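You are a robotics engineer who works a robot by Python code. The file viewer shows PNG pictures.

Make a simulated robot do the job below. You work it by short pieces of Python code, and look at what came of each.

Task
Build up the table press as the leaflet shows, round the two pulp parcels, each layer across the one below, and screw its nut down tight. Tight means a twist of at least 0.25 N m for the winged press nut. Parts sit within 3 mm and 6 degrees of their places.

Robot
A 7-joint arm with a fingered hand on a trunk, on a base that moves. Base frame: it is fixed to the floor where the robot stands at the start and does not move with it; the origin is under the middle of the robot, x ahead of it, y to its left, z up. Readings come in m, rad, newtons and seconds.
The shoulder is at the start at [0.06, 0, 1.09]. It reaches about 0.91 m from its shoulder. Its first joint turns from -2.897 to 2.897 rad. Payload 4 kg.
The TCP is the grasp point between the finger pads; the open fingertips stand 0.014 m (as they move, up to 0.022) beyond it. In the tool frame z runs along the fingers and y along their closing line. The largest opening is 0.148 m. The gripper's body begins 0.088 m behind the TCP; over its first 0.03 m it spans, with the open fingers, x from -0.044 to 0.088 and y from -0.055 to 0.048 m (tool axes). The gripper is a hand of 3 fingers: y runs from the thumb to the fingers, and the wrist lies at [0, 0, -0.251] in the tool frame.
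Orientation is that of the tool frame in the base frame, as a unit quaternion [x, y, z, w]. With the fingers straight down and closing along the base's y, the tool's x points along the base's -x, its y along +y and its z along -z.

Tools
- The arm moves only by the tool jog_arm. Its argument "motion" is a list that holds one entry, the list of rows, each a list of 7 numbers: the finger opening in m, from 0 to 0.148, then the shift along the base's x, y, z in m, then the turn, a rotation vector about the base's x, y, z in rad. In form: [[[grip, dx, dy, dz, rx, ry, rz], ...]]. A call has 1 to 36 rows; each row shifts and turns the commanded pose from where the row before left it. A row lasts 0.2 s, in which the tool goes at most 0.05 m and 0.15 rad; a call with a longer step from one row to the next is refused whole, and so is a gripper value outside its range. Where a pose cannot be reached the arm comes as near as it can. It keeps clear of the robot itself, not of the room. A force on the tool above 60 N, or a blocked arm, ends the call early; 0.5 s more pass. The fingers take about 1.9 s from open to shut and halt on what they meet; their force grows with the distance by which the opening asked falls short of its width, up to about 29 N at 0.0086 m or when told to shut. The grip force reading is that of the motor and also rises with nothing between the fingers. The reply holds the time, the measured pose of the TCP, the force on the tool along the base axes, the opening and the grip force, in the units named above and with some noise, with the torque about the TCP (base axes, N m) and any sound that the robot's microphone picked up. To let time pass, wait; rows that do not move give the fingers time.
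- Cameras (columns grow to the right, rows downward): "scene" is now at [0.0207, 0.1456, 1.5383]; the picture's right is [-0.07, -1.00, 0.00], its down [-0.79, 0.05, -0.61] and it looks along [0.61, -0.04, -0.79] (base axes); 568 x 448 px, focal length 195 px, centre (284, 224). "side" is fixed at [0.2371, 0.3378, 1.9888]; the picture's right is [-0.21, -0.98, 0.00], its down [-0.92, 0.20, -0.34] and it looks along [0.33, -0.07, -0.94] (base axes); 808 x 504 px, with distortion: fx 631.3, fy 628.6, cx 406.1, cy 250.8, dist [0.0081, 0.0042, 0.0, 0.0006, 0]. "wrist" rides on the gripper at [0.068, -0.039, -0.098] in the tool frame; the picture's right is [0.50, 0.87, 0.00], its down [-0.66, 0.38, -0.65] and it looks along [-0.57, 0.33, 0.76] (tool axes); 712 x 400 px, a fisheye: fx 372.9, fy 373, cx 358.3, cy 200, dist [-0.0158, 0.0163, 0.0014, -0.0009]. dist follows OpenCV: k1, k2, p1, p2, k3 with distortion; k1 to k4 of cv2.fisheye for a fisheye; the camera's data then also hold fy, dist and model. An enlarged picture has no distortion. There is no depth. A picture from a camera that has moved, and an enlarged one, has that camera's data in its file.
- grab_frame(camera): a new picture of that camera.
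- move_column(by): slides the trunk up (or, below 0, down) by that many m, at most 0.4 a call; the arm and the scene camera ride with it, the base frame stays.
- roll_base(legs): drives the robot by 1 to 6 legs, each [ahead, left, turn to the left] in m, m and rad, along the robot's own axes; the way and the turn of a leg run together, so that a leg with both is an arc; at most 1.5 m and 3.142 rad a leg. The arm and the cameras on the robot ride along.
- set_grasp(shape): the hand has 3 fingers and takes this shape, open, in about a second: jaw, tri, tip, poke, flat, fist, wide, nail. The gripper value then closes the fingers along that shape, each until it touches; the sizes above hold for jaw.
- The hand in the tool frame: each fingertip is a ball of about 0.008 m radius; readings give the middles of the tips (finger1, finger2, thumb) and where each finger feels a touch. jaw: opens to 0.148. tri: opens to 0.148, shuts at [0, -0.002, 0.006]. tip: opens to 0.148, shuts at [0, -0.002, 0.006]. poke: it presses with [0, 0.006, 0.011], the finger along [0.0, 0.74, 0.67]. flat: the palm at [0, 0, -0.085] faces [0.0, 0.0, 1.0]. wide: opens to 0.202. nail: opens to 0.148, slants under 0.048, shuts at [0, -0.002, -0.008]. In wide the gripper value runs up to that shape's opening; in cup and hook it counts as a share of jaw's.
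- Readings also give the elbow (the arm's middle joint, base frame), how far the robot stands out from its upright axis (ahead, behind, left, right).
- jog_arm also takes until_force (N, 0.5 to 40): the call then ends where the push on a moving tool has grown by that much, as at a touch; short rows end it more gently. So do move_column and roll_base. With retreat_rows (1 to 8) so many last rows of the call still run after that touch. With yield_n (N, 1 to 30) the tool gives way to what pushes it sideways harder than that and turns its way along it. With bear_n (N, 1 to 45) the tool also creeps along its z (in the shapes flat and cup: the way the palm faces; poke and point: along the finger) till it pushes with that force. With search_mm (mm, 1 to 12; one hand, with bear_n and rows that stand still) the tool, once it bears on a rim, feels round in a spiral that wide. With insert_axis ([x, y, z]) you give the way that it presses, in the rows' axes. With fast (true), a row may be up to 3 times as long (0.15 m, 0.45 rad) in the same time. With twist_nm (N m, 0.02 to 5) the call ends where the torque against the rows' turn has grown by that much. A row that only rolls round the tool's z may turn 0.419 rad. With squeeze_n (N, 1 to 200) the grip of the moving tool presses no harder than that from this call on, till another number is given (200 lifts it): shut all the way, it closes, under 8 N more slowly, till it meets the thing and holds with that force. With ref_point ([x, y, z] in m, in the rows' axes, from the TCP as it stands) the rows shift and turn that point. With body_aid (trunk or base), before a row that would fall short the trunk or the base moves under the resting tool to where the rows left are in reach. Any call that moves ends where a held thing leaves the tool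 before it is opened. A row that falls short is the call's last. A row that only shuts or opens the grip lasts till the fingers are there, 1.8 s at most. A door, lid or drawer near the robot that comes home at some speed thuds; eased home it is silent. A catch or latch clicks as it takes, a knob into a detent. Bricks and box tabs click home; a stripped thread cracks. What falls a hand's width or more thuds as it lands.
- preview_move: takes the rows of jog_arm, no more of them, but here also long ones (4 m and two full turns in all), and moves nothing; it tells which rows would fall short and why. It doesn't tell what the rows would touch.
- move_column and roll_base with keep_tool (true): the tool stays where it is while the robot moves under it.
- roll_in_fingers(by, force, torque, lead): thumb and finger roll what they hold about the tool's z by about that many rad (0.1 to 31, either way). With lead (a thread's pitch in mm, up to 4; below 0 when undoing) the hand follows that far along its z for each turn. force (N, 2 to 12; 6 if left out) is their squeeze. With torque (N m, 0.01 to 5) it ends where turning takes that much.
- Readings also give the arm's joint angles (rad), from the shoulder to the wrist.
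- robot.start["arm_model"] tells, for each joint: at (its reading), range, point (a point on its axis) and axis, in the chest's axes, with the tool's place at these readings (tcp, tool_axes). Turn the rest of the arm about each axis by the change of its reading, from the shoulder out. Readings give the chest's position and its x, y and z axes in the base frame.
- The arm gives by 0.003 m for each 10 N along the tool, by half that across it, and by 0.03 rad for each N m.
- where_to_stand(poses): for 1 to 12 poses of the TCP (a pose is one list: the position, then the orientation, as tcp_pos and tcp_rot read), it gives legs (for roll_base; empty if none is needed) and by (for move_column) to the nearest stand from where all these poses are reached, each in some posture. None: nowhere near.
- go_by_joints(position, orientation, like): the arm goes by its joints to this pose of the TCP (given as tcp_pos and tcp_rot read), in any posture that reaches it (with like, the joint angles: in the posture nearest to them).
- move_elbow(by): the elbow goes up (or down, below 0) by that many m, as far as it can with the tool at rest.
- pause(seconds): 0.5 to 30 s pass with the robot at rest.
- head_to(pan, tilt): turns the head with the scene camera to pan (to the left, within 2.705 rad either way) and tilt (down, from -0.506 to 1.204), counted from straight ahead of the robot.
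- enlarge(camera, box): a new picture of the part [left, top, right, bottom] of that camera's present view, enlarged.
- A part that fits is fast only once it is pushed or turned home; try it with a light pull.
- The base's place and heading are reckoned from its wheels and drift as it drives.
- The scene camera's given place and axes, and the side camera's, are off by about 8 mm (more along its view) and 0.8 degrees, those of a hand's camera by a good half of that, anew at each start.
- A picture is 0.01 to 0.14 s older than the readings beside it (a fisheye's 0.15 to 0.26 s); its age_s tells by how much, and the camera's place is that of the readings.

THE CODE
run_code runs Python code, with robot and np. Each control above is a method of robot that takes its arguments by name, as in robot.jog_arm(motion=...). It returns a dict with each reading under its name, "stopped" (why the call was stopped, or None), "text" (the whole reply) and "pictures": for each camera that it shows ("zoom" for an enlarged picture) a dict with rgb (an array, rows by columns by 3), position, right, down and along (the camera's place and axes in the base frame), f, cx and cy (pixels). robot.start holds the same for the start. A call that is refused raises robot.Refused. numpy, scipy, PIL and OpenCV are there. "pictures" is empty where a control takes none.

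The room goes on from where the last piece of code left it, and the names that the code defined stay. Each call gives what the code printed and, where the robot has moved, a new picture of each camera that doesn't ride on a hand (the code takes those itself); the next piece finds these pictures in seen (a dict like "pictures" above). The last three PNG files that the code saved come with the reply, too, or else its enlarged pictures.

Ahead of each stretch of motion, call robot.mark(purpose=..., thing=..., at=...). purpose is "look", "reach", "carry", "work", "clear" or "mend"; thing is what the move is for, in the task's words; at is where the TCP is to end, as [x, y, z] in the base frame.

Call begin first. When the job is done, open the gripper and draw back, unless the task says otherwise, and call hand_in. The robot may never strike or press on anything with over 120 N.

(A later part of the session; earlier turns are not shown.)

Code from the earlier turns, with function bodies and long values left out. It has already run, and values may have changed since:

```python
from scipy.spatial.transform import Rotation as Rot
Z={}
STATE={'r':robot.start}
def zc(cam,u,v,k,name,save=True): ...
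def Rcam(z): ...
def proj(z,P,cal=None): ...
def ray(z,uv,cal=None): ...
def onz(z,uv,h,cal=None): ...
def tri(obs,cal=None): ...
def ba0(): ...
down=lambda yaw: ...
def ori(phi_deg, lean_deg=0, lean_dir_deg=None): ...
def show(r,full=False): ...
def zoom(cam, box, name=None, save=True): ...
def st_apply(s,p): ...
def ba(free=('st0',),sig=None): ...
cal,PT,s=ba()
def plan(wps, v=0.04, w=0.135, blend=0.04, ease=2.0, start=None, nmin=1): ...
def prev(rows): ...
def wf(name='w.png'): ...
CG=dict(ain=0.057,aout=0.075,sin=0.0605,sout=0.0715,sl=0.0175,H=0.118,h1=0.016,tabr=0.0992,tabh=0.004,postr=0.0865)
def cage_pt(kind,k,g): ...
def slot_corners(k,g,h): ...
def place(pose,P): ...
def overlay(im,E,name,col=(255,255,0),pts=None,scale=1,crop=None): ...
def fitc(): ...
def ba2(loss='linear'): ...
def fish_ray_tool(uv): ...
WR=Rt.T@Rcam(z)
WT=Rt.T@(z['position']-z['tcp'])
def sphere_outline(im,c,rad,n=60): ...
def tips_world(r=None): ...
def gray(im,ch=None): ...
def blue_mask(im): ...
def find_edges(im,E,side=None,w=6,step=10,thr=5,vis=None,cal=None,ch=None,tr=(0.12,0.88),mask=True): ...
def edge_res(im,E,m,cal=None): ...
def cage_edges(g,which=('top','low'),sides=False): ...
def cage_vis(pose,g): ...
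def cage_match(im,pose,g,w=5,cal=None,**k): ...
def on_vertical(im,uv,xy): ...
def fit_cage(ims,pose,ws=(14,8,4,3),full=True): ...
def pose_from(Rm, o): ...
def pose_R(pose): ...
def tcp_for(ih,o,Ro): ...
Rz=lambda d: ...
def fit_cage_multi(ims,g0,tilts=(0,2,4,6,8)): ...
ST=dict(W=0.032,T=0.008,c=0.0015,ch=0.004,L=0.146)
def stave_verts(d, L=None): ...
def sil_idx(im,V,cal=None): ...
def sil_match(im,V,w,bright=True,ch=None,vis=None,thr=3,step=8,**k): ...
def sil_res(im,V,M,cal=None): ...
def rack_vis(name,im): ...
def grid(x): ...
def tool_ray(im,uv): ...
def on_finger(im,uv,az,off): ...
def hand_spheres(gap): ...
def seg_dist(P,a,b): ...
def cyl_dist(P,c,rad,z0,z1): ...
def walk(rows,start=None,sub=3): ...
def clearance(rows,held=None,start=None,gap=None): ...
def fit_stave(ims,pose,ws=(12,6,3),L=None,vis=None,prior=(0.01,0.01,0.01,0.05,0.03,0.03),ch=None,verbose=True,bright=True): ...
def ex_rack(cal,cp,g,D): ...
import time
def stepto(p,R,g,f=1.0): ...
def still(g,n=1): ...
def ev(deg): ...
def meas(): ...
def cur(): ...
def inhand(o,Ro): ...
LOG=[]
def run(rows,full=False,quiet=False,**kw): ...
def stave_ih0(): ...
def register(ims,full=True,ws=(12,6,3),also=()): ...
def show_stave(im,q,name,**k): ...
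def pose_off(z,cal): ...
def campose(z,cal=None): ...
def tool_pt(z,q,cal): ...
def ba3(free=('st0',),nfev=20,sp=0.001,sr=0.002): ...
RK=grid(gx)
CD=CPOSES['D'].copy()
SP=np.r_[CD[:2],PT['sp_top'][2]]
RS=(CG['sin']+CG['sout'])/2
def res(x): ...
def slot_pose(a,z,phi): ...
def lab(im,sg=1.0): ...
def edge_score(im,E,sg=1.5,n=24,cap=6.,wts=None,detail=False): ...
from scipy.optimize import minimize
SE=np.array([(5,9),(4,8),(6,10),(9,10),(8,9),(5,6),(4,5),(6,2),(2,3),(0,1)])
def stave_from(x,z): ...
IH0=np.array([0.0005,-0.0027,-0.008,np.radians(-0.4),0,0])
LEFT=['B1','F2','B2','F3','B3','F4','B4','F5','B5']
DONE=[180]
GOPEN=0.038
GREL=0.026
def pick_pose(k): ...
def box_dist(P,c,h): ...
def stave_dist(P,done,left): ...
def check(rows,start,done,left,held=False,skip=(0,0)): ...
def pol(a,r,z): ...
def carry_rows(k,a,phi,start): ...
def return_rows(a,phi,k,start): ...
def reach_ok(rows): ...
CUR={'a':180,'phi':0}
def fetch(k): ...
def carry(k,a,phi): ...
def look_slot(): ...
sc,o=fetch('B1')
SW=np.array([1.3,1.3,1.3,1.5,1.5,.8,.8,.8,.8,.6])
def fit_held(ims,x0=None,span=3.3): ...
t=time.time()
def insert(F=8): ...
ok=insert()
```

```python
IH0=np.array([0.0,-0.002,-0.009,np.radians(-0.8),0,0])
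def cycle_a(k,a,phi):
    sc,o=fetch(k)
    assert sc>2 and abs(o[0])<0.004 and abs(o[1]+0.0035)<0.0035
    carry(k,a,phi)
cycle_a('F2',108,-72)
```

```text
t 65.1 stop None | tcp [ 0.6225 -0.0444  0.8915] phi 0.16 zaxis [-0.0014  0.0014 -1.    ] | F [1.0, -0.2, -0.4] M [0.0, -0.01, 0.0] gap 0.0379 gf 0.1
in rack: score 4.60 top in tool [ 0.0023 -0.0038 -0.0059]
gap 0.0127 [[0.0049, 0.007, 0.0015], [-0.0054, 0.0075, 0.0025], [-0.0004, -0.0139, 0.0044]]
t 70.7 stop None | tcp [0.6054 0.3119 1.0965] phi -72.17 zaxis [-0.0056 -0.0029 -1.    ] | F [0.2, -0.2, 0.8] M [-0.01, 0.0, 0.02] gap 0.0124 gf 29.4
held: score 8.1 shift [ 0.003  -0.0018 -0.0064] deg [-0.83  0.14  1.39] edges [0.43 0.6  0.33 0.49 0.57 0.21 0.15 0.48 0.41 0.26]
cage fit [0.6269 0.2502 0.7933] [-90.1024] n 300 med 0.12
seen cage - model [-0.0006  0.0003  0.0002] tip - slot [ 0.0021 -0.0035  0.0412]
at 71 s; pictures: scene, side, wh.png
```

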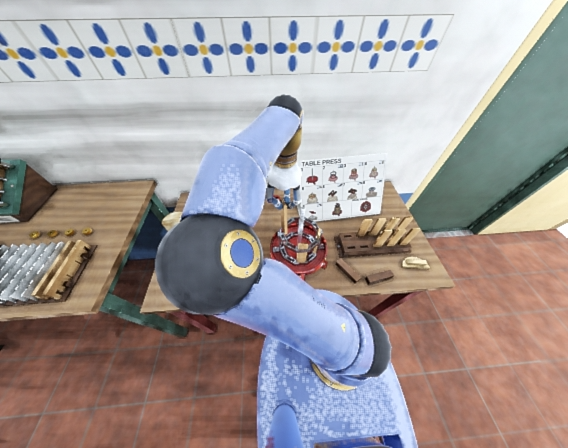

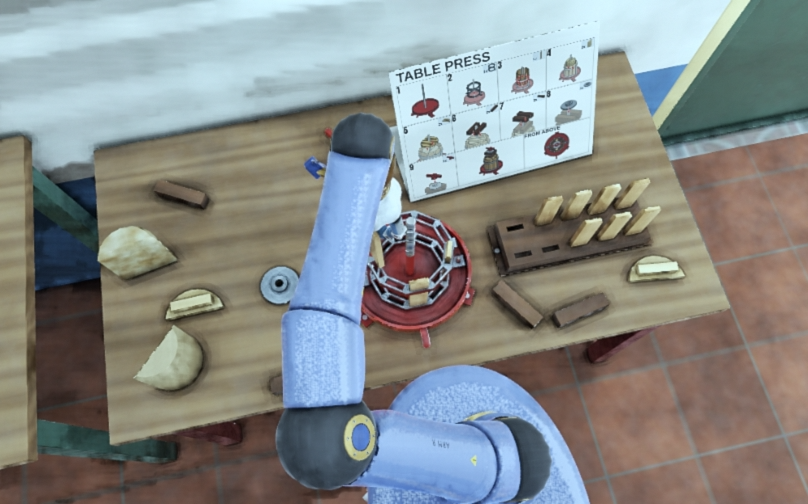

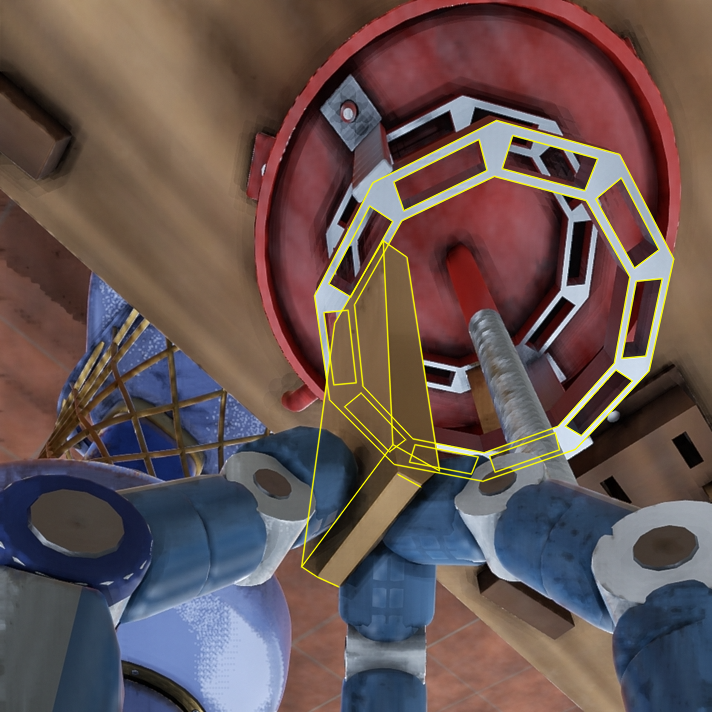

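```python
def run(rows,full=False,quiet=False,**kw):
    r=None
    for i in range(0,len(rows),36):
        ch=rows[i:i+36]; st=STATE['est']; path=[(p,R) for p,R,_ in walk(ch,st,sub=10)]
        r=robot.jog_arm(motion=[ch],**kw); STATE['grip']=ch[-1][0]; STATE['r']=r
        if not quiet or r['stopped']: show(r,full)
        pm,Rm=meas(); p,R=path[-1]
        if r['stopped']: p,R=min(path,key=lambda a:np.linalg.norm(a[0]-pm)+0.1*(Rm*a[1].inv()).magnitude())
        if np.linalg.norm(pm-p)>0.006 or 'bear_n' in kw or 'yield_n' in kw: STATE['est']=(pm,Rm)
        else:
            dr=(Rm*R.inv()).as_rotvec(); k=0.25 if np.abs(np.array(ch)[:,1:]).sum()>0 else 0.05
            LOG.append((pm-p,dr)); STATE['est']=(p+k*(pm-p),Rot.from_rotvec(k*dr)*R)
        if r['stopped']: break
    return r
ok=insert(); assert ok
cycle_a('B2',144,144)
```

```text
correct [-0.0031  0.0019 -0.0285] [0.78 0.26 1.22] seat expected 0.9343
t 78.4 stop stopped in row 19: the force on the tool changed by as much as was asked; the commanded pose now lies on the row's line, as far along as the tool got | tcp [0.6038 0.3128 0.934 ] phi -71.00 zaxis [-0.0033  0.0076 -1.    ] | F [-1.3, 0.8, 0.9] M [0.01, 0.02, 0.0] gap 0.013 gf 28.5
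seat dz -0.0003
t 83.8 stop None | tcp [ 0.6827 -0.0415  0.887 ] phi -0.16 zaxis [ 0.0028  0.0028 -1.    ] | F [1.0, -0.7, -0.3] M [0.02, 0.01, 0.05] gap 0.0382 gf 0.0
in rack: score 2.89 top in tool [ 0.002  -0.0049 -0.0104]
gap 0.0131 [[0.0133, 0.0085, 0.0062], [-0.011, 0.0075, 0.0061], [0.0002, -0.017, 0.0061]]
t 90.7 stop None | tcp [0.5694 0.2929 1.0952] phi 144.36 zaxis [-0.0009  0.0018 -1.    ] | F [0.6, -0.7, -0.4] M [-0.01, -0.02, 0.02] gap 0.0106 gf 29.2
held: score 8.0 shift [ 0.0005 -0.0049 -0.0083] deg [-0.44 -0.79 -3.04] edges [0.38 0.51 0.35 0.64 0.63 0.32 0.03 0.56 0.62 0.04]
cage fit [0.6277 0.2493 0.7937] [-90.0933] n 291 med 0.1
seen cage - model [ 0.0003 -0.0006  0.0006] tip - slot [0.0013 0.0022 0.0413]
at 91 s; pictures: scene, side, wi.png, wh.png
```

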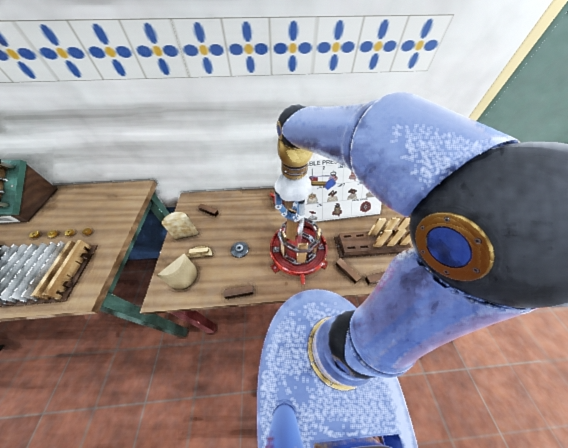

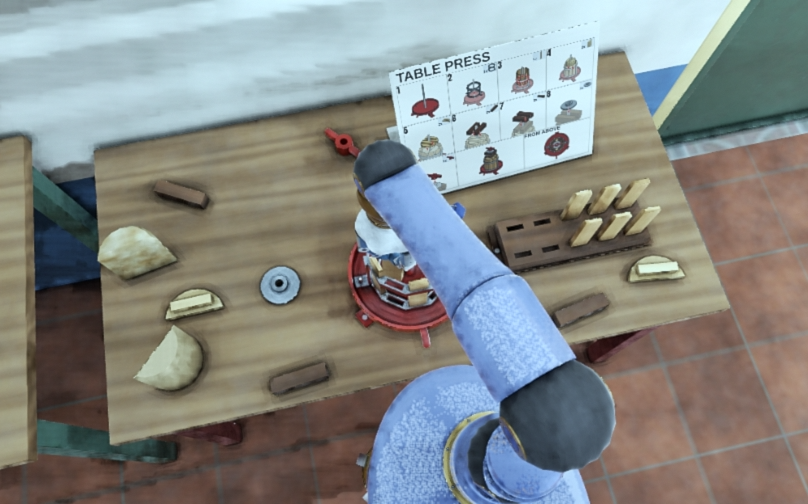

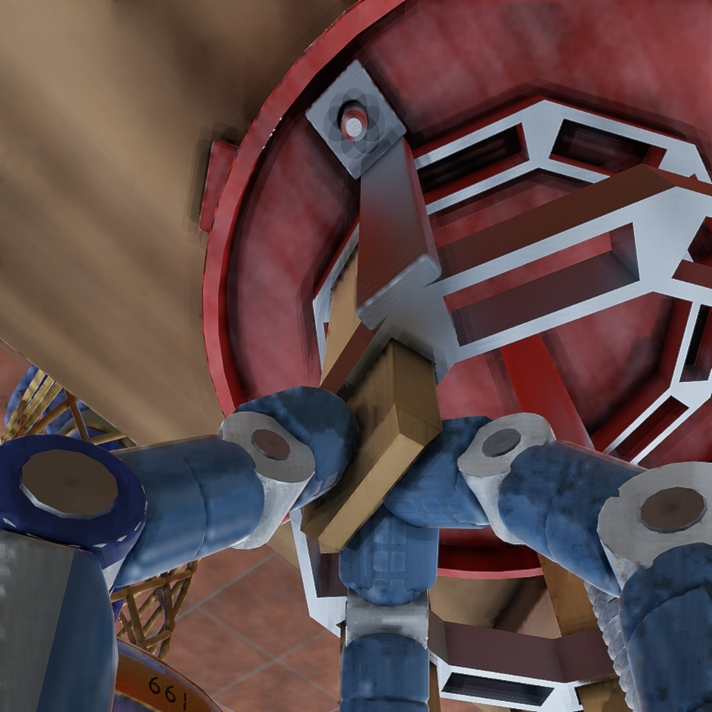

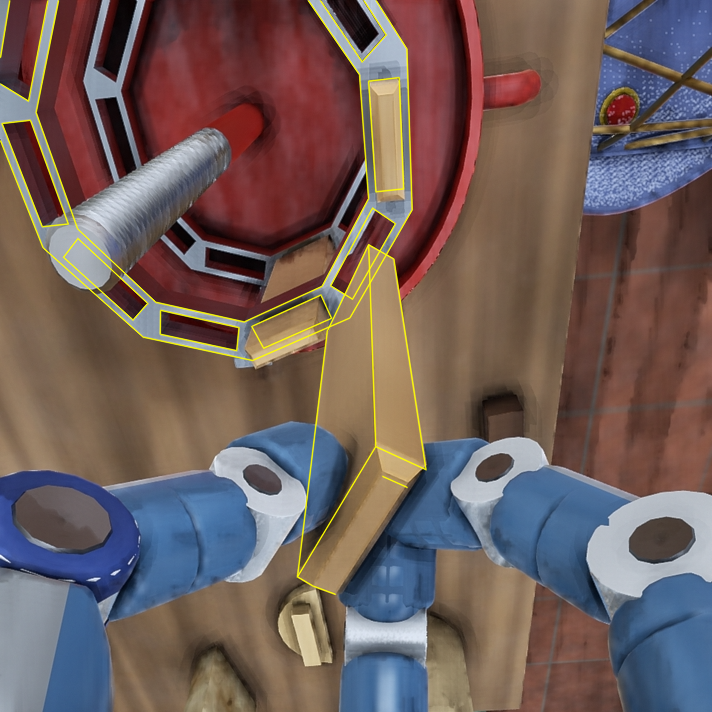

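```python
def carry(k,a,phi):
    rows,(ph,Rh)=carry_rows(k,a,phi,cur()); assert reach_ok(rows)
    r=run(still(0.0,2),quiet=True); print('gap',r['finger_gap'],r['fingertips'])
    assert 0.008<r['finger_gap']<0.016
    robot.mark(purpose="carry",thing="stave",at=np.r_[ph[:2],0.933].tolist())
    r=run(rows+still(0.0,1)); assert not r['stopped']
    CUR.update(a=a,phi=phi,k=k); LEFT.remove(k)
    return look_slot()
ok=insert(); print(ok)
p,R=meas()
for g in (0.012,GREL):
    S=hand_spheres(g); print(g,(cyl_dist(p+R.apply(S[:,:3]),SP,0.008,0.79,SP[2])-S[:,3]).min())
zc('side',412,255,5,'si'); print(STATE['r']['text'])
```

```text
correct [-0.      0.0005 -0.0291] [-0.92  0.09 -3.35] seat expected 0.9324
t 98.5 stop stopped in row 19: the force on the tool changed by as much as was asked; the commanded pose now lies on the row's line, as far along as the tool got | tcp [0.5701 0.2953 0.9305] phi 140.83 zaxis [-0.0004 -0.0179 -0.9998] | F [0.3, 0.8, 1.8] M [-0.01, 0.03, 0.04] gap 0.0107 gf 29.2
seat dz -0.0019
True
0.012 0.008376523119117801
0.026 0.004664104066061511
clock: 98.5
tcp_pos: [0.5701, 0.2953, 0.9305]
tcp_rot: [-0.429, 0.903, -0.008, -0.004]
force: [0.3, 0.8, 1.8]
moment: [-0.01, 0.03, 0.04]
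finger_gap: 0.0107
grasp_force: 29.2
shape: jaw
fingertips: [[0.0056, 0.0054, 0.0027], [-0.0032, 0.0043, 0.0047], [-0.0002, -0.0141, 0.0049]]
touch: [-, -, [0.0005, -0.0101, 0.0043]]
joint angles: [-0.723, 0.258, -0.471, 2.231, 0.157, 0.691, -2.318]
elbow: [0.3393, 0.2645, 1.4092]
joints allow a turn about the tool's z of: [6.283, -0.873]
trunk travel left (down, up): [-0.526, 0.064]
robot x, y, heading: [0.1771, 0.1974, -0.002]
stands out: [0.442, 0.315, 0.328, 0.287]
chest position: [0.1809, 0.1991, 1.0915]
chest axes: [[1.0, -0.004, 0.0], [0.004, 1.0, -0.0001], [0.0, 0.0001, 1.0]]
head pan, tilt: [-0.068, 0.918]
stopped in row 19: the force on the tool changed by as much as was asked; the commanded pose now lies on the row's line, as far along as the tool got
at 98 s; pictures: scene, side, wi.png, si.png
```

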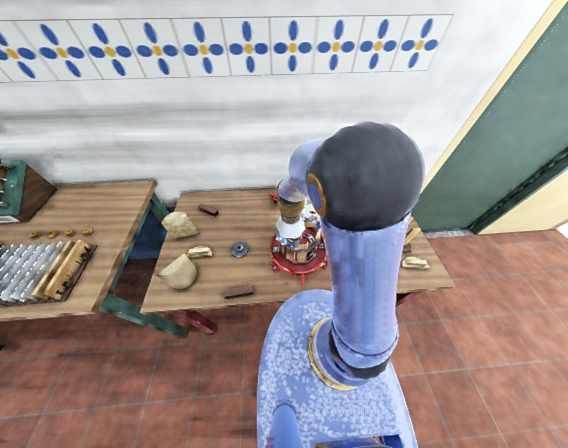

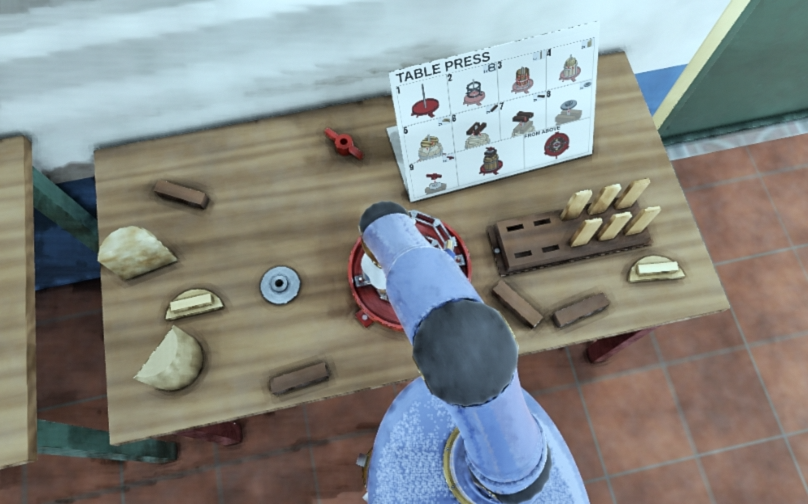

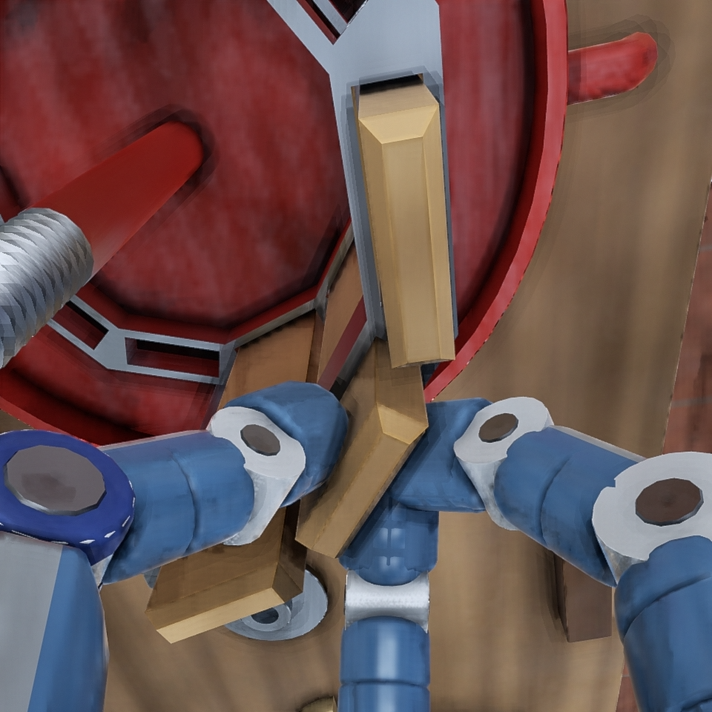

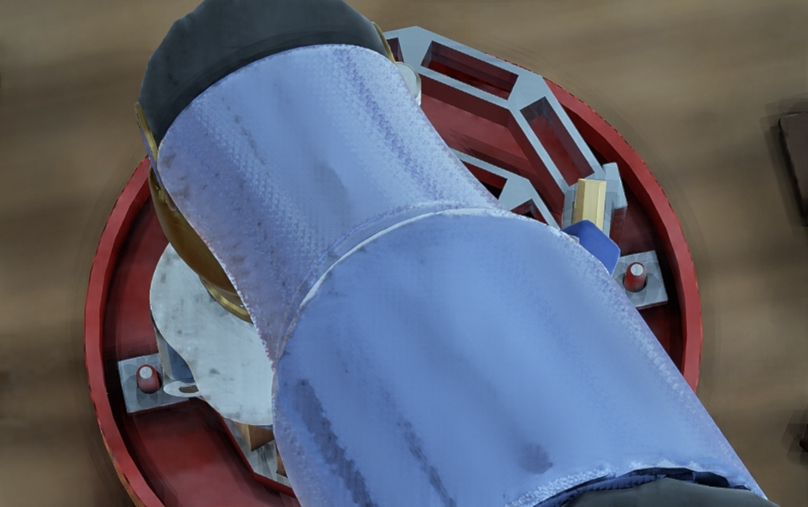

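```python
cycle_a('F3',-144,-144)
```

```text
t 105.5 stop None | tcp [ 0.6234 -0.1012  0.8902] phi 0.16 zaxis [ 0.0014  0.0042 -1.    ] | F [-0.8, -0.3, -0.2] M [-0.02, 0.01, 0.01] gap 0.036 gf 0.1
in rack: score 4.17 top in tool [ 0.0021 -0.0055 -0.0072]
gap 0.0095 [[0.0037, 0.0049, 0.0051], [-0.0047, 0.0046, 0.0024], [0.0, -0.0139, 0.0063]]
t 112.5 stop None | tcp [0.5695 0.2064 1.097 ] phi -143.75 zaxis [ 0. -0. -1.] | F [-0.4, -0.3, -0.2] M [-0.02, -0.01, 0.0] gap 0.0095 gf 29.4
held: score 9.4 shift [-0.0011 -0.0044 -0.006 ] deg [-0.42  0.22  0.26] edges [0.74 0.63 0.32 0.6  0.58 0.31 0.6  0.18 0.36 0.64]
cage fit [0.6284 0.2507 0.7925] [-89.7903] n 252 med 0.2
seen cage - model [ 0.001   0.0009 -0.0006] tip - slot [-0.0008 -0.0011  0.042 ]
at 112 s; pictures: scene, side, wh.png
```

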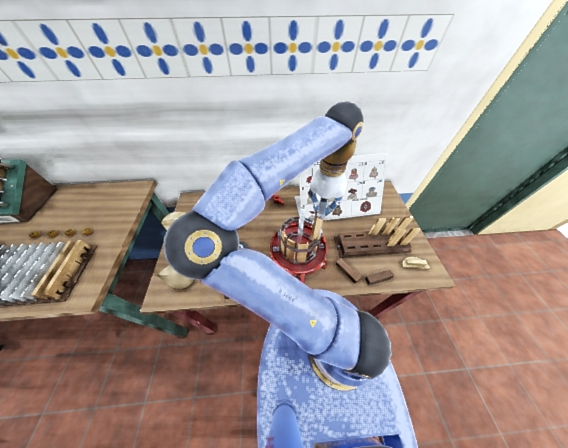

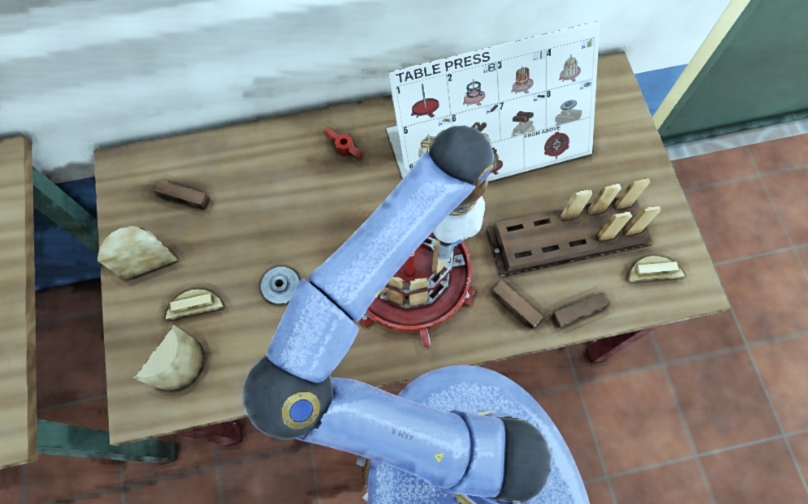

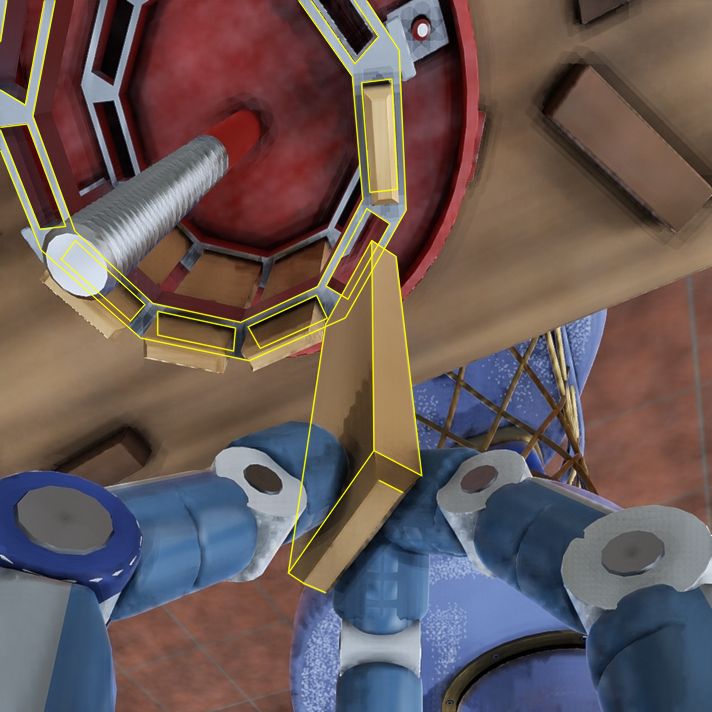

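```python
IH0=np.array([0.0,-0.003,-0.008,np.radians(-0.6),0,0])
def pick_pose(k):
    q=RK[k]; return np.r_[q[0]+0.004,q[1]+0.001,0.8897],ori(np.degrees(q[3]))
ok=insert(); assert ok
cycle_a('B3',72,72)
```

```text
correct [ 0.0013 -0.0002 -0.0285] [ 0.43 -0.21  0.26] seat expected 0.9347
t 120.2 stop stopped in row 19: the force on the tool changed by as much as was asked; the commanded pose now lies on the row's line, as far along as the tool got | tcp [0.5699 0.2059 0.9343] phi -143.75 zaxis [ 0.0063  0.008  -0.9999] | F [-0.9, -0.8, 2.7] M [0.01, 0.01, -0.02] gap 0.0098 gf 29.3
seat dz -0.0004
t 127.1 stop None | tcp [ 0.683  -0.0981  0.8866] phi 0.16 zaxis [ 0.0014 -0.0042 -1.    ] | F [-1.5, -0.5, 0.3] M [-0.01, -0.02, -0.02] gap 0.0365 gf 0.1
in rack: score 3.33 top in tool [ 0.0005 -0.0051 -0.0108]
gap 0.0103 [[0.0049, 0.0069, 0.0032], [-0.0051, 0.0058, 0.0044], [-0.0005, -0.0135, 0.0046]]
t 132.7 stop None | tcp [0.6514 0.3203 1.09  ] phi 72.17 zaxis [ 0.0076 -0.0032 -1.    ] | F [0.4, -0.1, -0.2] M [0.02, -0.01, -0.04] gap 0.0103 gf 29.1
held: score 10.1 shift [-0.0017 -0.0042 -0.013 ] deg [-0.84  0.07 -0.02] edges [0.53 0.68 0.46 0.66 0.53 0.29 0.58 0.74 0.7  0.6 ]
cage fit [0.6289 0.2508 0.7931] [-89.5681] n 307 med 0.19
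seen cage - model [ 0.0014  0.0009 -0.    ] tip - slot [0.0036 0.0008 0.0415]
at 133 s; pictures: scene, side, wi.png, wh.png
```

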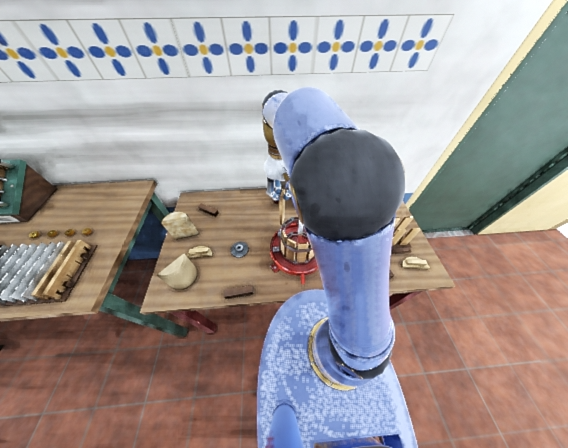

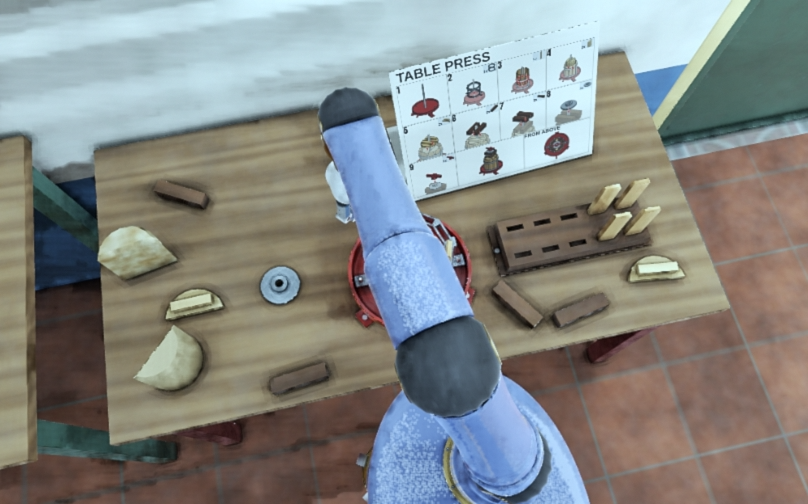

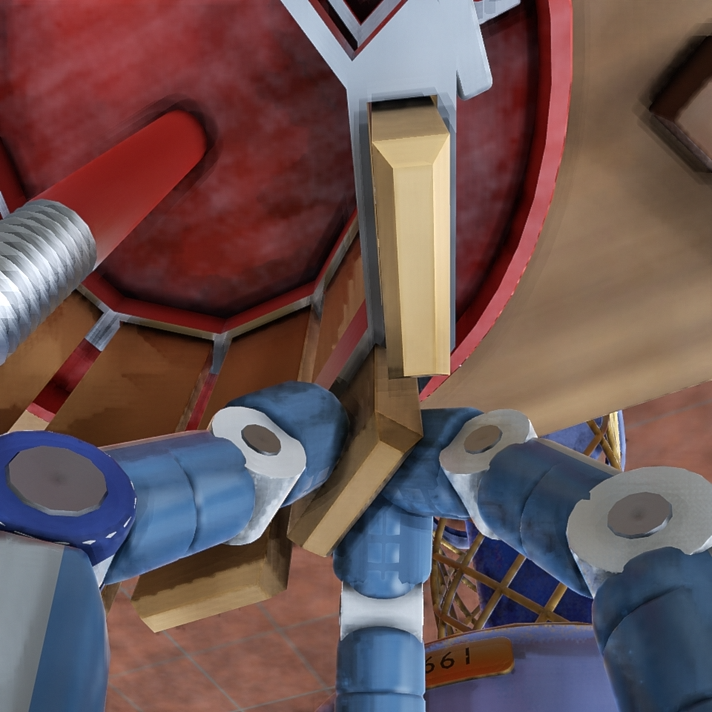

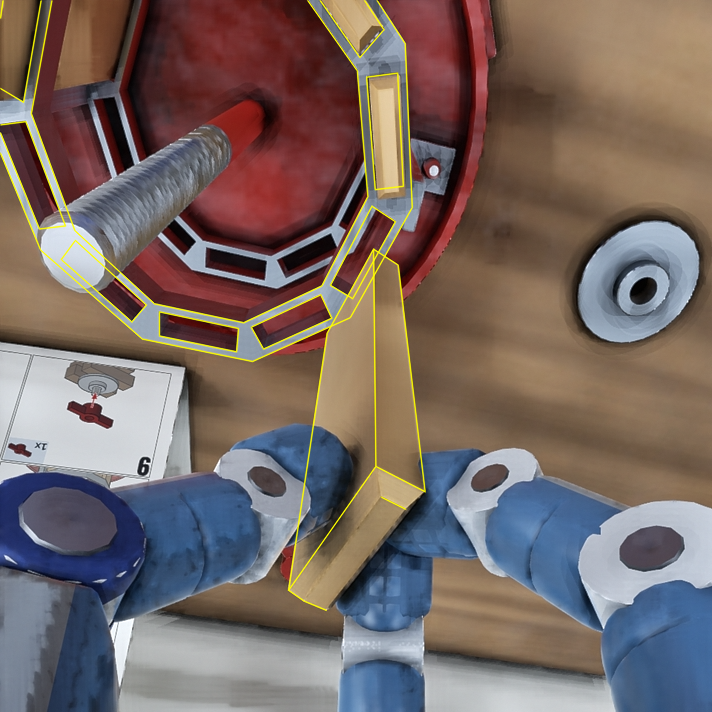

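```python
def pick_pose(k):
    q=RK[k]; return np.r_[q[0]+0.004,q[1]+0.001,0.8905],ori(np.degrees(q[3]))
def insert(F=8):
    a,phi,ih=CUR['a'],CUR['phi'],CUR['ih']
    pt,Rt_=tcp_for(ih,CUR['slot']+[0,0,ST['L']+0.012],Rz(phi+CUR['cy']))
    p,R=cur(); d=pt-p; d[2]=pt[2]-meas()[0][2]; dr=(Rt_*R.inv()).as_rotvec(); zs=0.9407+ih[0][2]
    print('correct',d,np.degrees(dr).round(2),'seat expected',round(zs,4))
    assert np.linalg.norm(d[:2])<0.012
    rows=[[0,*(d*[.5,.5,.2]),*(dr*.5)],[0,*(d*[.5,.5,.3]),*(dr*.5)],[0,0,0,d[2]*.5,0,0,0]]
    rest=pt[2]-zs
    rows+=[[0,0,0,-0.006,0,0,0]]*4; rest-=0.024
    n=4; rows+=[[0,0,0,-(rest-0.026)/n,0,0,0]]*n
    rows+=[[0,0,0,-0.005,0,0,0]]*4+[[0,0,0,-0.003,0,0,0]]*5
    r=run([[float(x) for x in row] for row in rows],until_force=F)
    dz=r['tcp_pos'][2]-zs; print('seat dz %.4f'%dz)
    ok=bool(r['stopped']) and abs(dz)<0.003
    if ok: DONE.append(a)
    zc('wrist',356,120,2.0,'wi')
    return ok
ok=insert(); assert ok
cycle_a('F4',36,36)
```

```text
correct [-0.0011  0.0013 -0.0295] [-0.78  0.3   0.24] seat expected 0.9277
t 140.4 stop stopped in row 20: the force on the tool changed by as much as was asked; the commanded pose now lies on the row's line, as far along as the tool got | tcp [0.6495 0.3205 0.9286] phi 72.17 zaxis [-0.0035 -0.0096 -0.9999] | F [-0.8, -0.3, 1.9] M [-0.01, 0.0, 0.01] gap 0.0105 gf 29.2
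seat dz 0.0009
t 146.3 stop None | tcp [ 0.6224 -0.1573  0.8916] phi 0.08 zaxis [-0.0014  0.0042 -1.    ] | F [-0.3, 0.5, 0.3] M [-0.01, 0.06, -0.03] gap 0.038 gf 0.0
in rack: score 3.97 top in tool [ 0.0011 -0.0064 -0.0058]
gap 0.0118 [[0.0078, 0.0054, 0.0043], [-0.0049, 0.0051, 0.0051], [-0.0003, -0.016, 0.0051]]
t 152.0 stop None | tcp [0.6885 0.2924 1.0963] phi 36.10 zaxis [ 0.0009  0.0018 -1.    ] | F [-0.4, 0.0, -0.7] M [0.03, 0.03, 0.02] gap 0.0114 gf 29.2
held: score 9.7 shift [ 0.0008 -0.0045 -0.0058] deg [-0.44 -0.24  0.08] edges [0.54 0.57 0.45 0.72 0.53 0.17 0.19 0.61 0.7  0.46]
cage fit [0.6278 0.2494 0.7922] [-89.9631] n 267 med 0.12
seen cage - model [ 0.0004 -0.0005 -0.0009] tip - slot [0.0021 0.0009 0.0415]
at 152 s; pictures: scene, side, wi.png, wh.png
```

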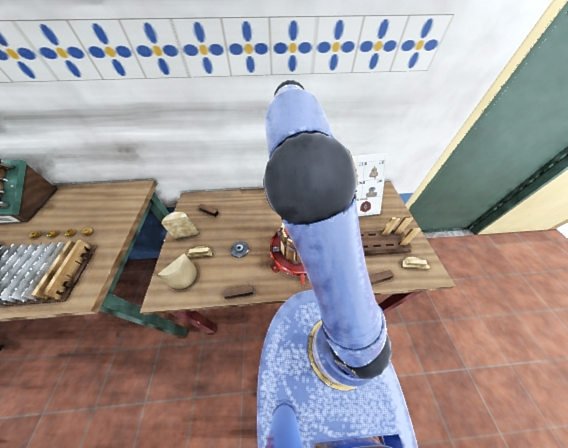

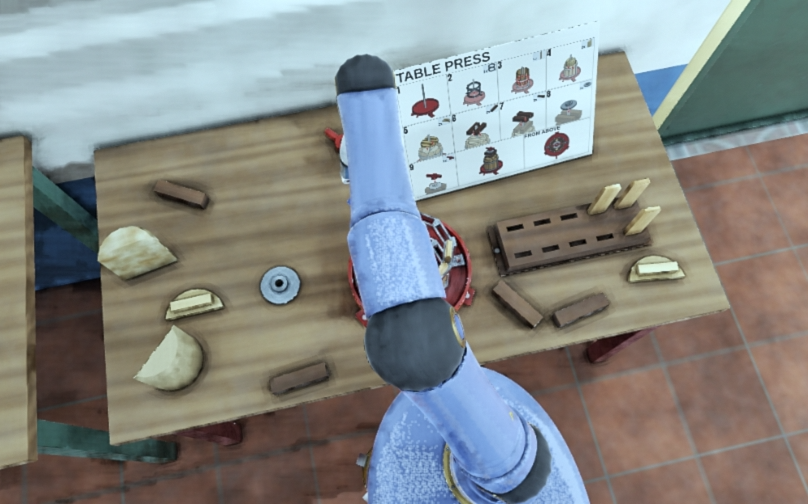

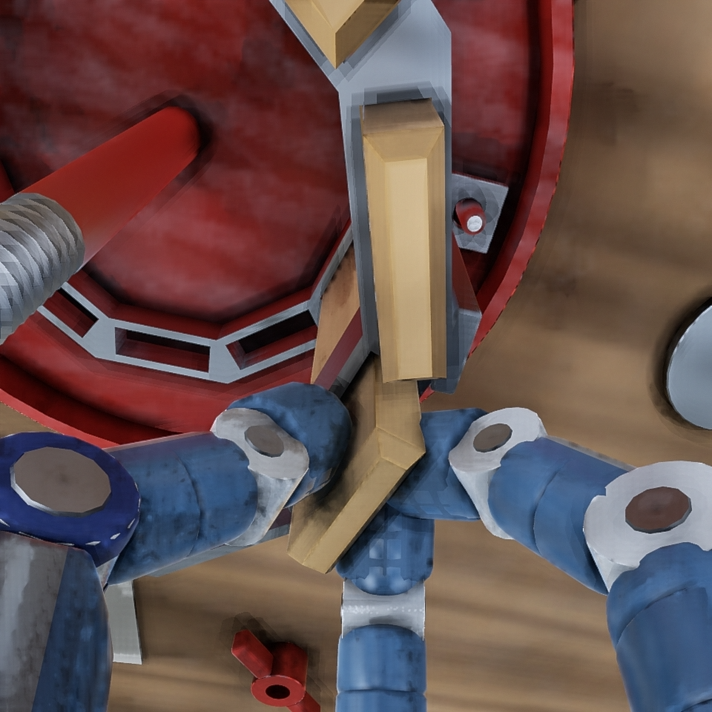

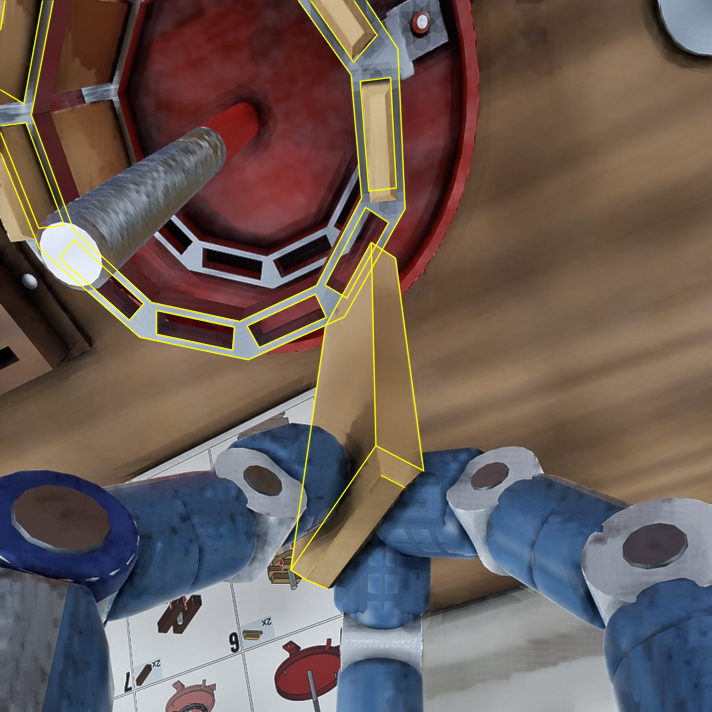

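```python
def fish_px(P):
    p,R=meas(); q=WR.T@(R.inv().apply(np.array(P)-p)-WT); th=np.arctan2(np.hypot(q[0],q[1]),q[2]); td=th*(1-0.0158*th**2+0.0163*th**4)
    u=q[:2]/np.hypot(q[0],q[1])*td*373+[358.3,200]; return u
def wz(P,k,name,save=True):
    u=fish_px(P); w,h=712/k,400/k; h=w
    box=[max(0,u[0]-w/2),max(0,u[1]-h/2),min(712,u[0]+w/2),min(400,u[1]+h/2)]
    return zoom('wrist',box,name,save)
ok=insert(); assert ok
sc,o=fetch('B4'); assert sc>2 and abs(o[0])<0.004 and abs(o[1]+0.0035)<0.0035
wf('w.png')
carry('B4',0,0)
wf('w2.png')
```

```text
correct [ 0.0006 -0.0008 -0.0295] [-0.09  0.51 -0.04] seat expected 0.9349
t 159.6 stop stopped in row 19: the force on the tool changed by as much as was asked; the commanded pose now lies on the row's line, as far along as the tool got | tcp [0.688  0.2916 0.934 ] phi 36.00 zaxis [-0.008   0.0018 -1.    ] | F [-1.4, 0.3, 2.2] M [0.0, 0.02, 0.01] gap 0.0117 gf 29.4
seat dz -0.0009
t 165.5 stop None | tcp [ 0.682  -0.1574  0.892 ] phi 0.49 zaxis [-0.      0.0028 -1.    ] | F [-0.4, 0.1, 0.0] M [-0.01, -0.03, 0.0] gap 0.0374 gf 0.2
in rack: score 3.73 top in tool [ 0.0013 -0.0039 -0.0054]
gap 0.0121 [[0.0063, 0.0065, 0.0037], [-0.0047, 0.0071, 0.003], [-0.0004, -0.0138, 0.0047]]
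t 171.0 stop None | tcp [0.6989 0.2497 1.0942] phi -0.16 zaxis [-0.0014 -0.0042 -1.    ] | F [0.0, 0.7, -0.4] M [0.01, 0.01, 0.03] gap 0.0125 gf 28.7
held: score 9.4 shift [ 0.0011 -0.003  -0.0077] deg [-0.81  0.48 -0.34] edges [0.26 0.71 0.35 0.67 0.56 0.23 0.39 0.53 0.65 0.66]
cage fit [0.6278 0.2506 0.7929] [-89.8254] n 261 med 0.13
seen cage - model [ 0.0004  0.0007 -0.0002] tip - slot [0.0008 0.0006 0.0405]
at 171 s; pictures: scene, side, w.png, wh.png, w2.png
```

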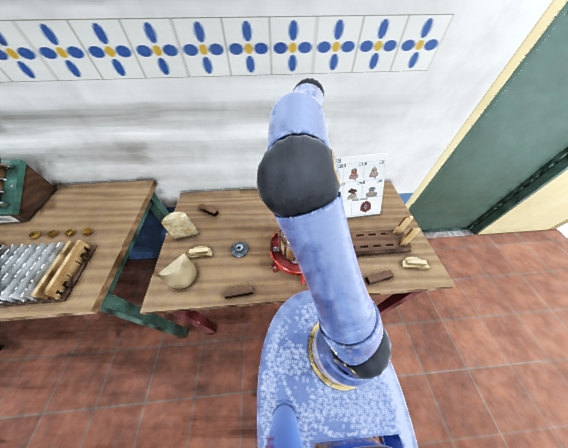

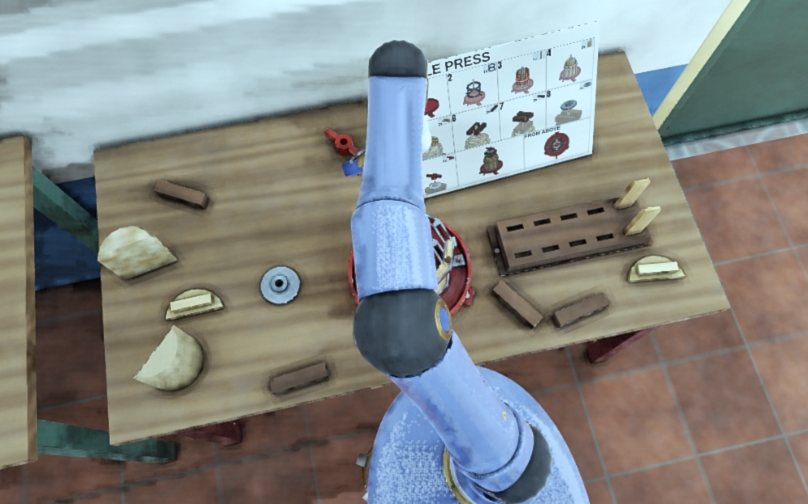

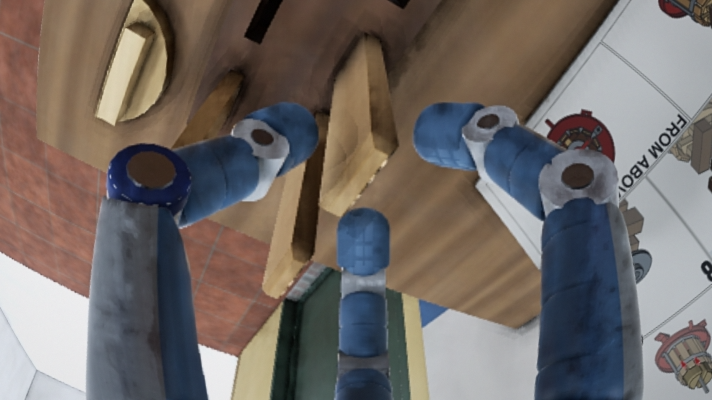

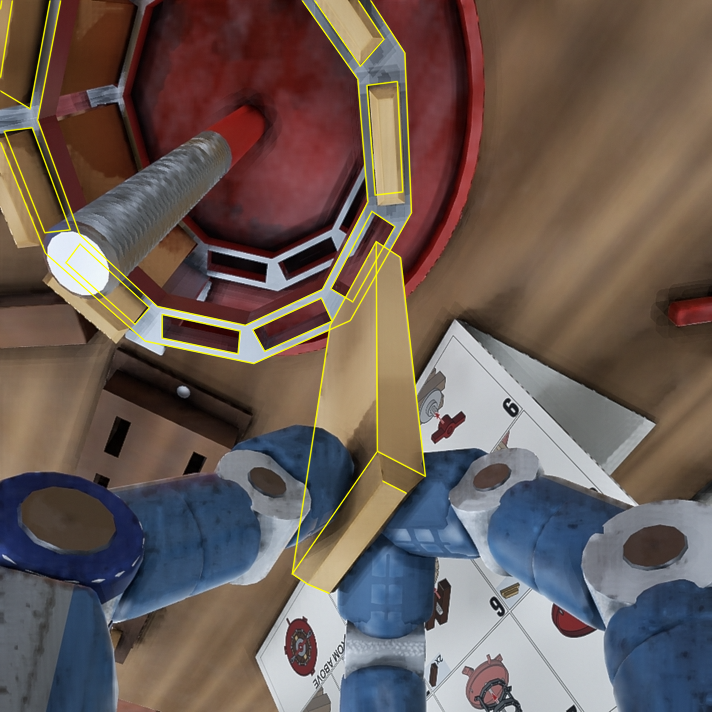

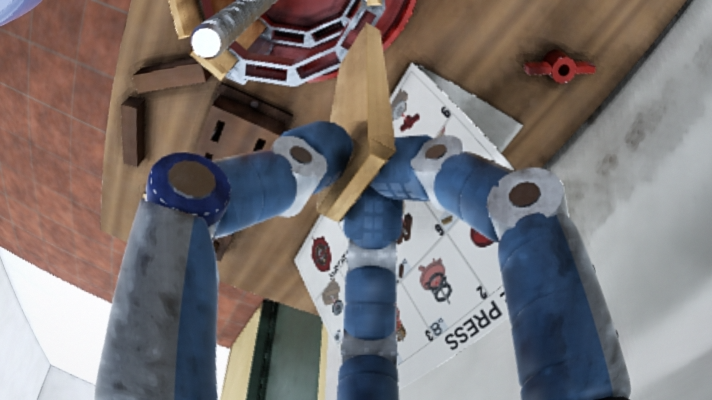

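```python
wz(PT['nut'],6,'w_nut0',False); wz([0.52,0.0,0.76],4,'w_blk0',False)
ok=insert(); assert ok
wz(PT['nut'],6,'w_nut1',False)
sc,o=fetch('F5'); assert sc>2 and abs(o[0])<0.004 and abs(o[1]+0.0035)<0.0035
wz([0.535,-0.24,0.755],3,'w_b2',False); wf('w.png')
zc('side',412,255,5,'s_basket8',False)
carry('F5',-36,-36)
```

```text
correct [-0.0003 -0.0001 -0.0286] [-0.43  0.79 -0.27] seat expected 0.933
t 178.7 stop stopped in row 20: the force on the tool changed by as much as was asked; the commanded pose now lies on the row's line, as far along as the tool got | tcp [0.7    0.2504 0.9345] phi -0.00 zaxis [-0.0099 -0.0099 -0.9999] | F [-1.0, -0.1, 3.3] M [-0.02, -0.02, 0.01] gap 0.0129 gf 29.4
seat dz 0.0015
t 184.5 stop None | tcp [ 0.6214 -0.215   0.8889] phi 0.16 zaxis [-0.0028 -0.0028 -1.    ] | F [0.0, -0.6, -0.3] M [0.02, 0.0, 0.0] gap 0.036 gf 0.1
in rack: score 3.50 top in tool [ 0.0012 -0.0028 -0.0085]
gap 0.0118 [[0.0069, 0.0064, 0.0041], [-0.0068, 0.007, 0.0044], [0.0007, -0.014, 0.0061]]
t 190.0 stop None | tcp [0.6859 0.2077 1.0944] phi -35.64 zaxis [-0.0027  0.0053 -1.    ] | F [-0.5, 0.1, 0.8] M [0.0, 0.02, 0.0] gap 0.0124 gf 29.1
held: score 9.3 shift [-0.0005 -0.0016 -0.0098] deg [-1.27 -0.48 -0.07] edges [0.63 0.47 0.37 0.52 0.57 0.44 0.17 0.37 0.78 0.59]
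cage fit [0.6287 0.251  0.7936] [-89.9298] n 222 med 0.3
seen cage - model [0.0013 0.0011 0.0005] tip - slot [ 0.0011 -0.0042  0.0422]
at 190 s; pictures: scene, side, wi.png, w.png, wh.png
```

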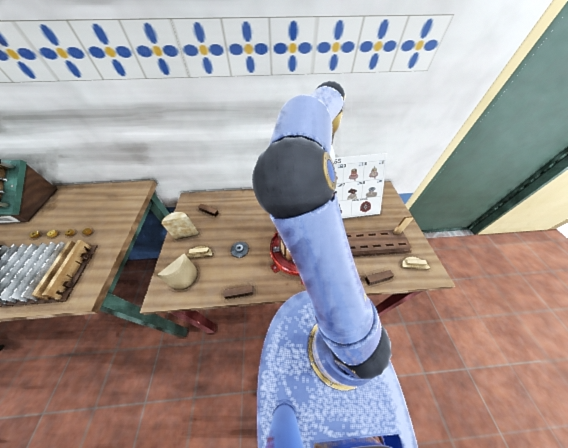

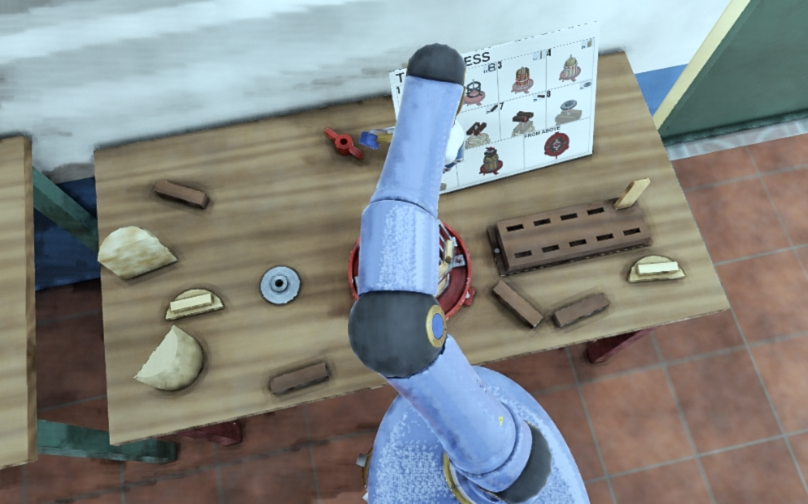

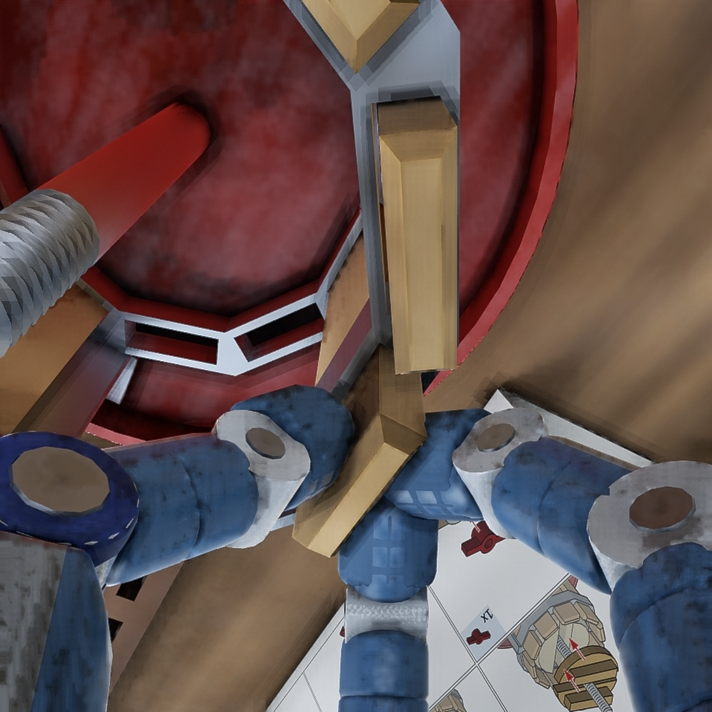

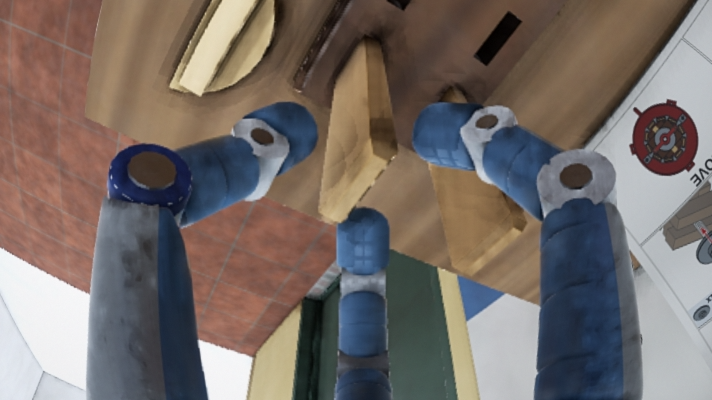

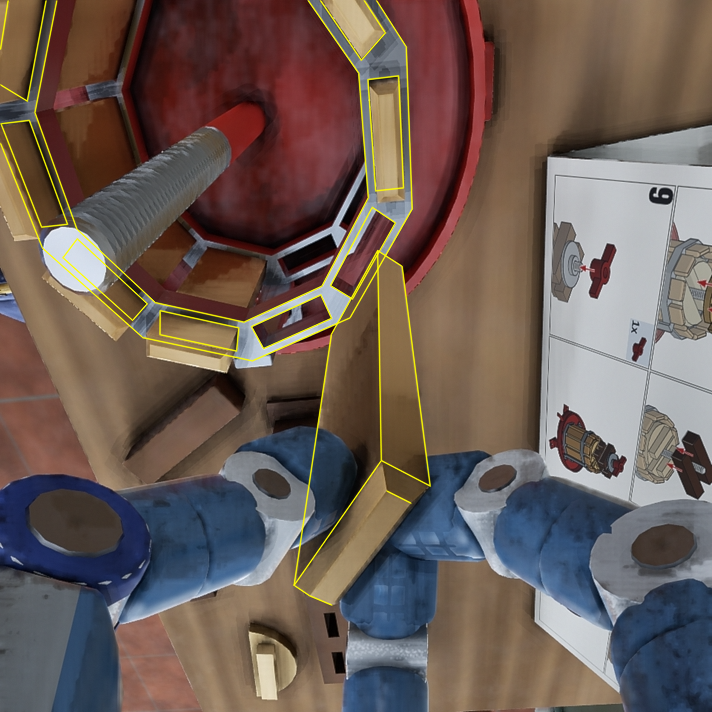

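```python
ok=insert(); assert ok
wf('w0.png'); zc('wrist',600,200,3,'w_leaf1',False); zc('wrist',560,320,3,'w_leaf2',False)
sc,o=fetch('B5'); assert sc>2 and abs(o[0])<0.004 and abs(o[1]+0.0035)<0.0035
wf('w.png'); zc('wrist',640,80,4,'w_leaf3',False)
zc('side',412,255,5,'s_basket9',False); zc('scene',299,238,6,'c_basket9',False); zc('scene',195,250,6,'c_left9',False); zc('scene',195,218,6,'c_left9b',False)
carry('B5',-72,-72)
```

```text
correct [-0.0002  0.0029 -0.0302] [ 1.06  0.71 -0.23] seat expected 0.9309
t 197.7 stop stopped in row 19: the force on the tool changed by as much as was asked; the commanded pose now lies on the row's line, as far along as the tool got | tcp [0.6868 0.2085 0.9305] phi -36.15 zaxis [-0.0091  0.0178 -0.9998] | F [0.1, -0.6, 0.4] M [-0.02, 0.04, -0.02] gap 0.0125 gf 29.4
seat dz -0.0004
t 203.0 stop None | tcp [ 0.6824 -0.2149  0.89  ] phi 0.24 zaxis [ 0.0014  0.0042 -1.    ] | F [-0.2, -0.1, 0.5] M [0.0, -0.02, 0.01] gap 0.0372 gf 0.0
in rack: score 3.69 top in tool [ 0.0008 -0.0027 -0.0074]
gap 0.0117 [[0.0071, 0.0061, 0.0059], [-0.0112, 0.0073, 0.005], [0.0003, -0.0171, 0.0057]]
t 208.6 stop None | tcp [0.6519 0.1804 1.0958] phi -71.81 zaxis [-0.0059 -0.0009 -1.    ] | F [-0.3, -0.3, -0.3] M [0.05, 0.01, 0.01] gap 0.0125 gf 28.7
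held: score 7.9 shift [-0.0015 -0.0057 -0.0079] deg [-0.92  0.58  1.64] edges [0.57 0.45 0.26 0.52 0.46 0.26 0.36 0.61 0.61 0.53]
cage fit [0.628  0.2503 0.7914] [-89.5143] n 197 med 0.16
seen cage - model [ 0.0005  0.0004 -0.0017] tip - slot [ 0.     -0.0013  0.0438]
at 209 s; pictures: scene, side, w0.png, w.png, wh.png
```

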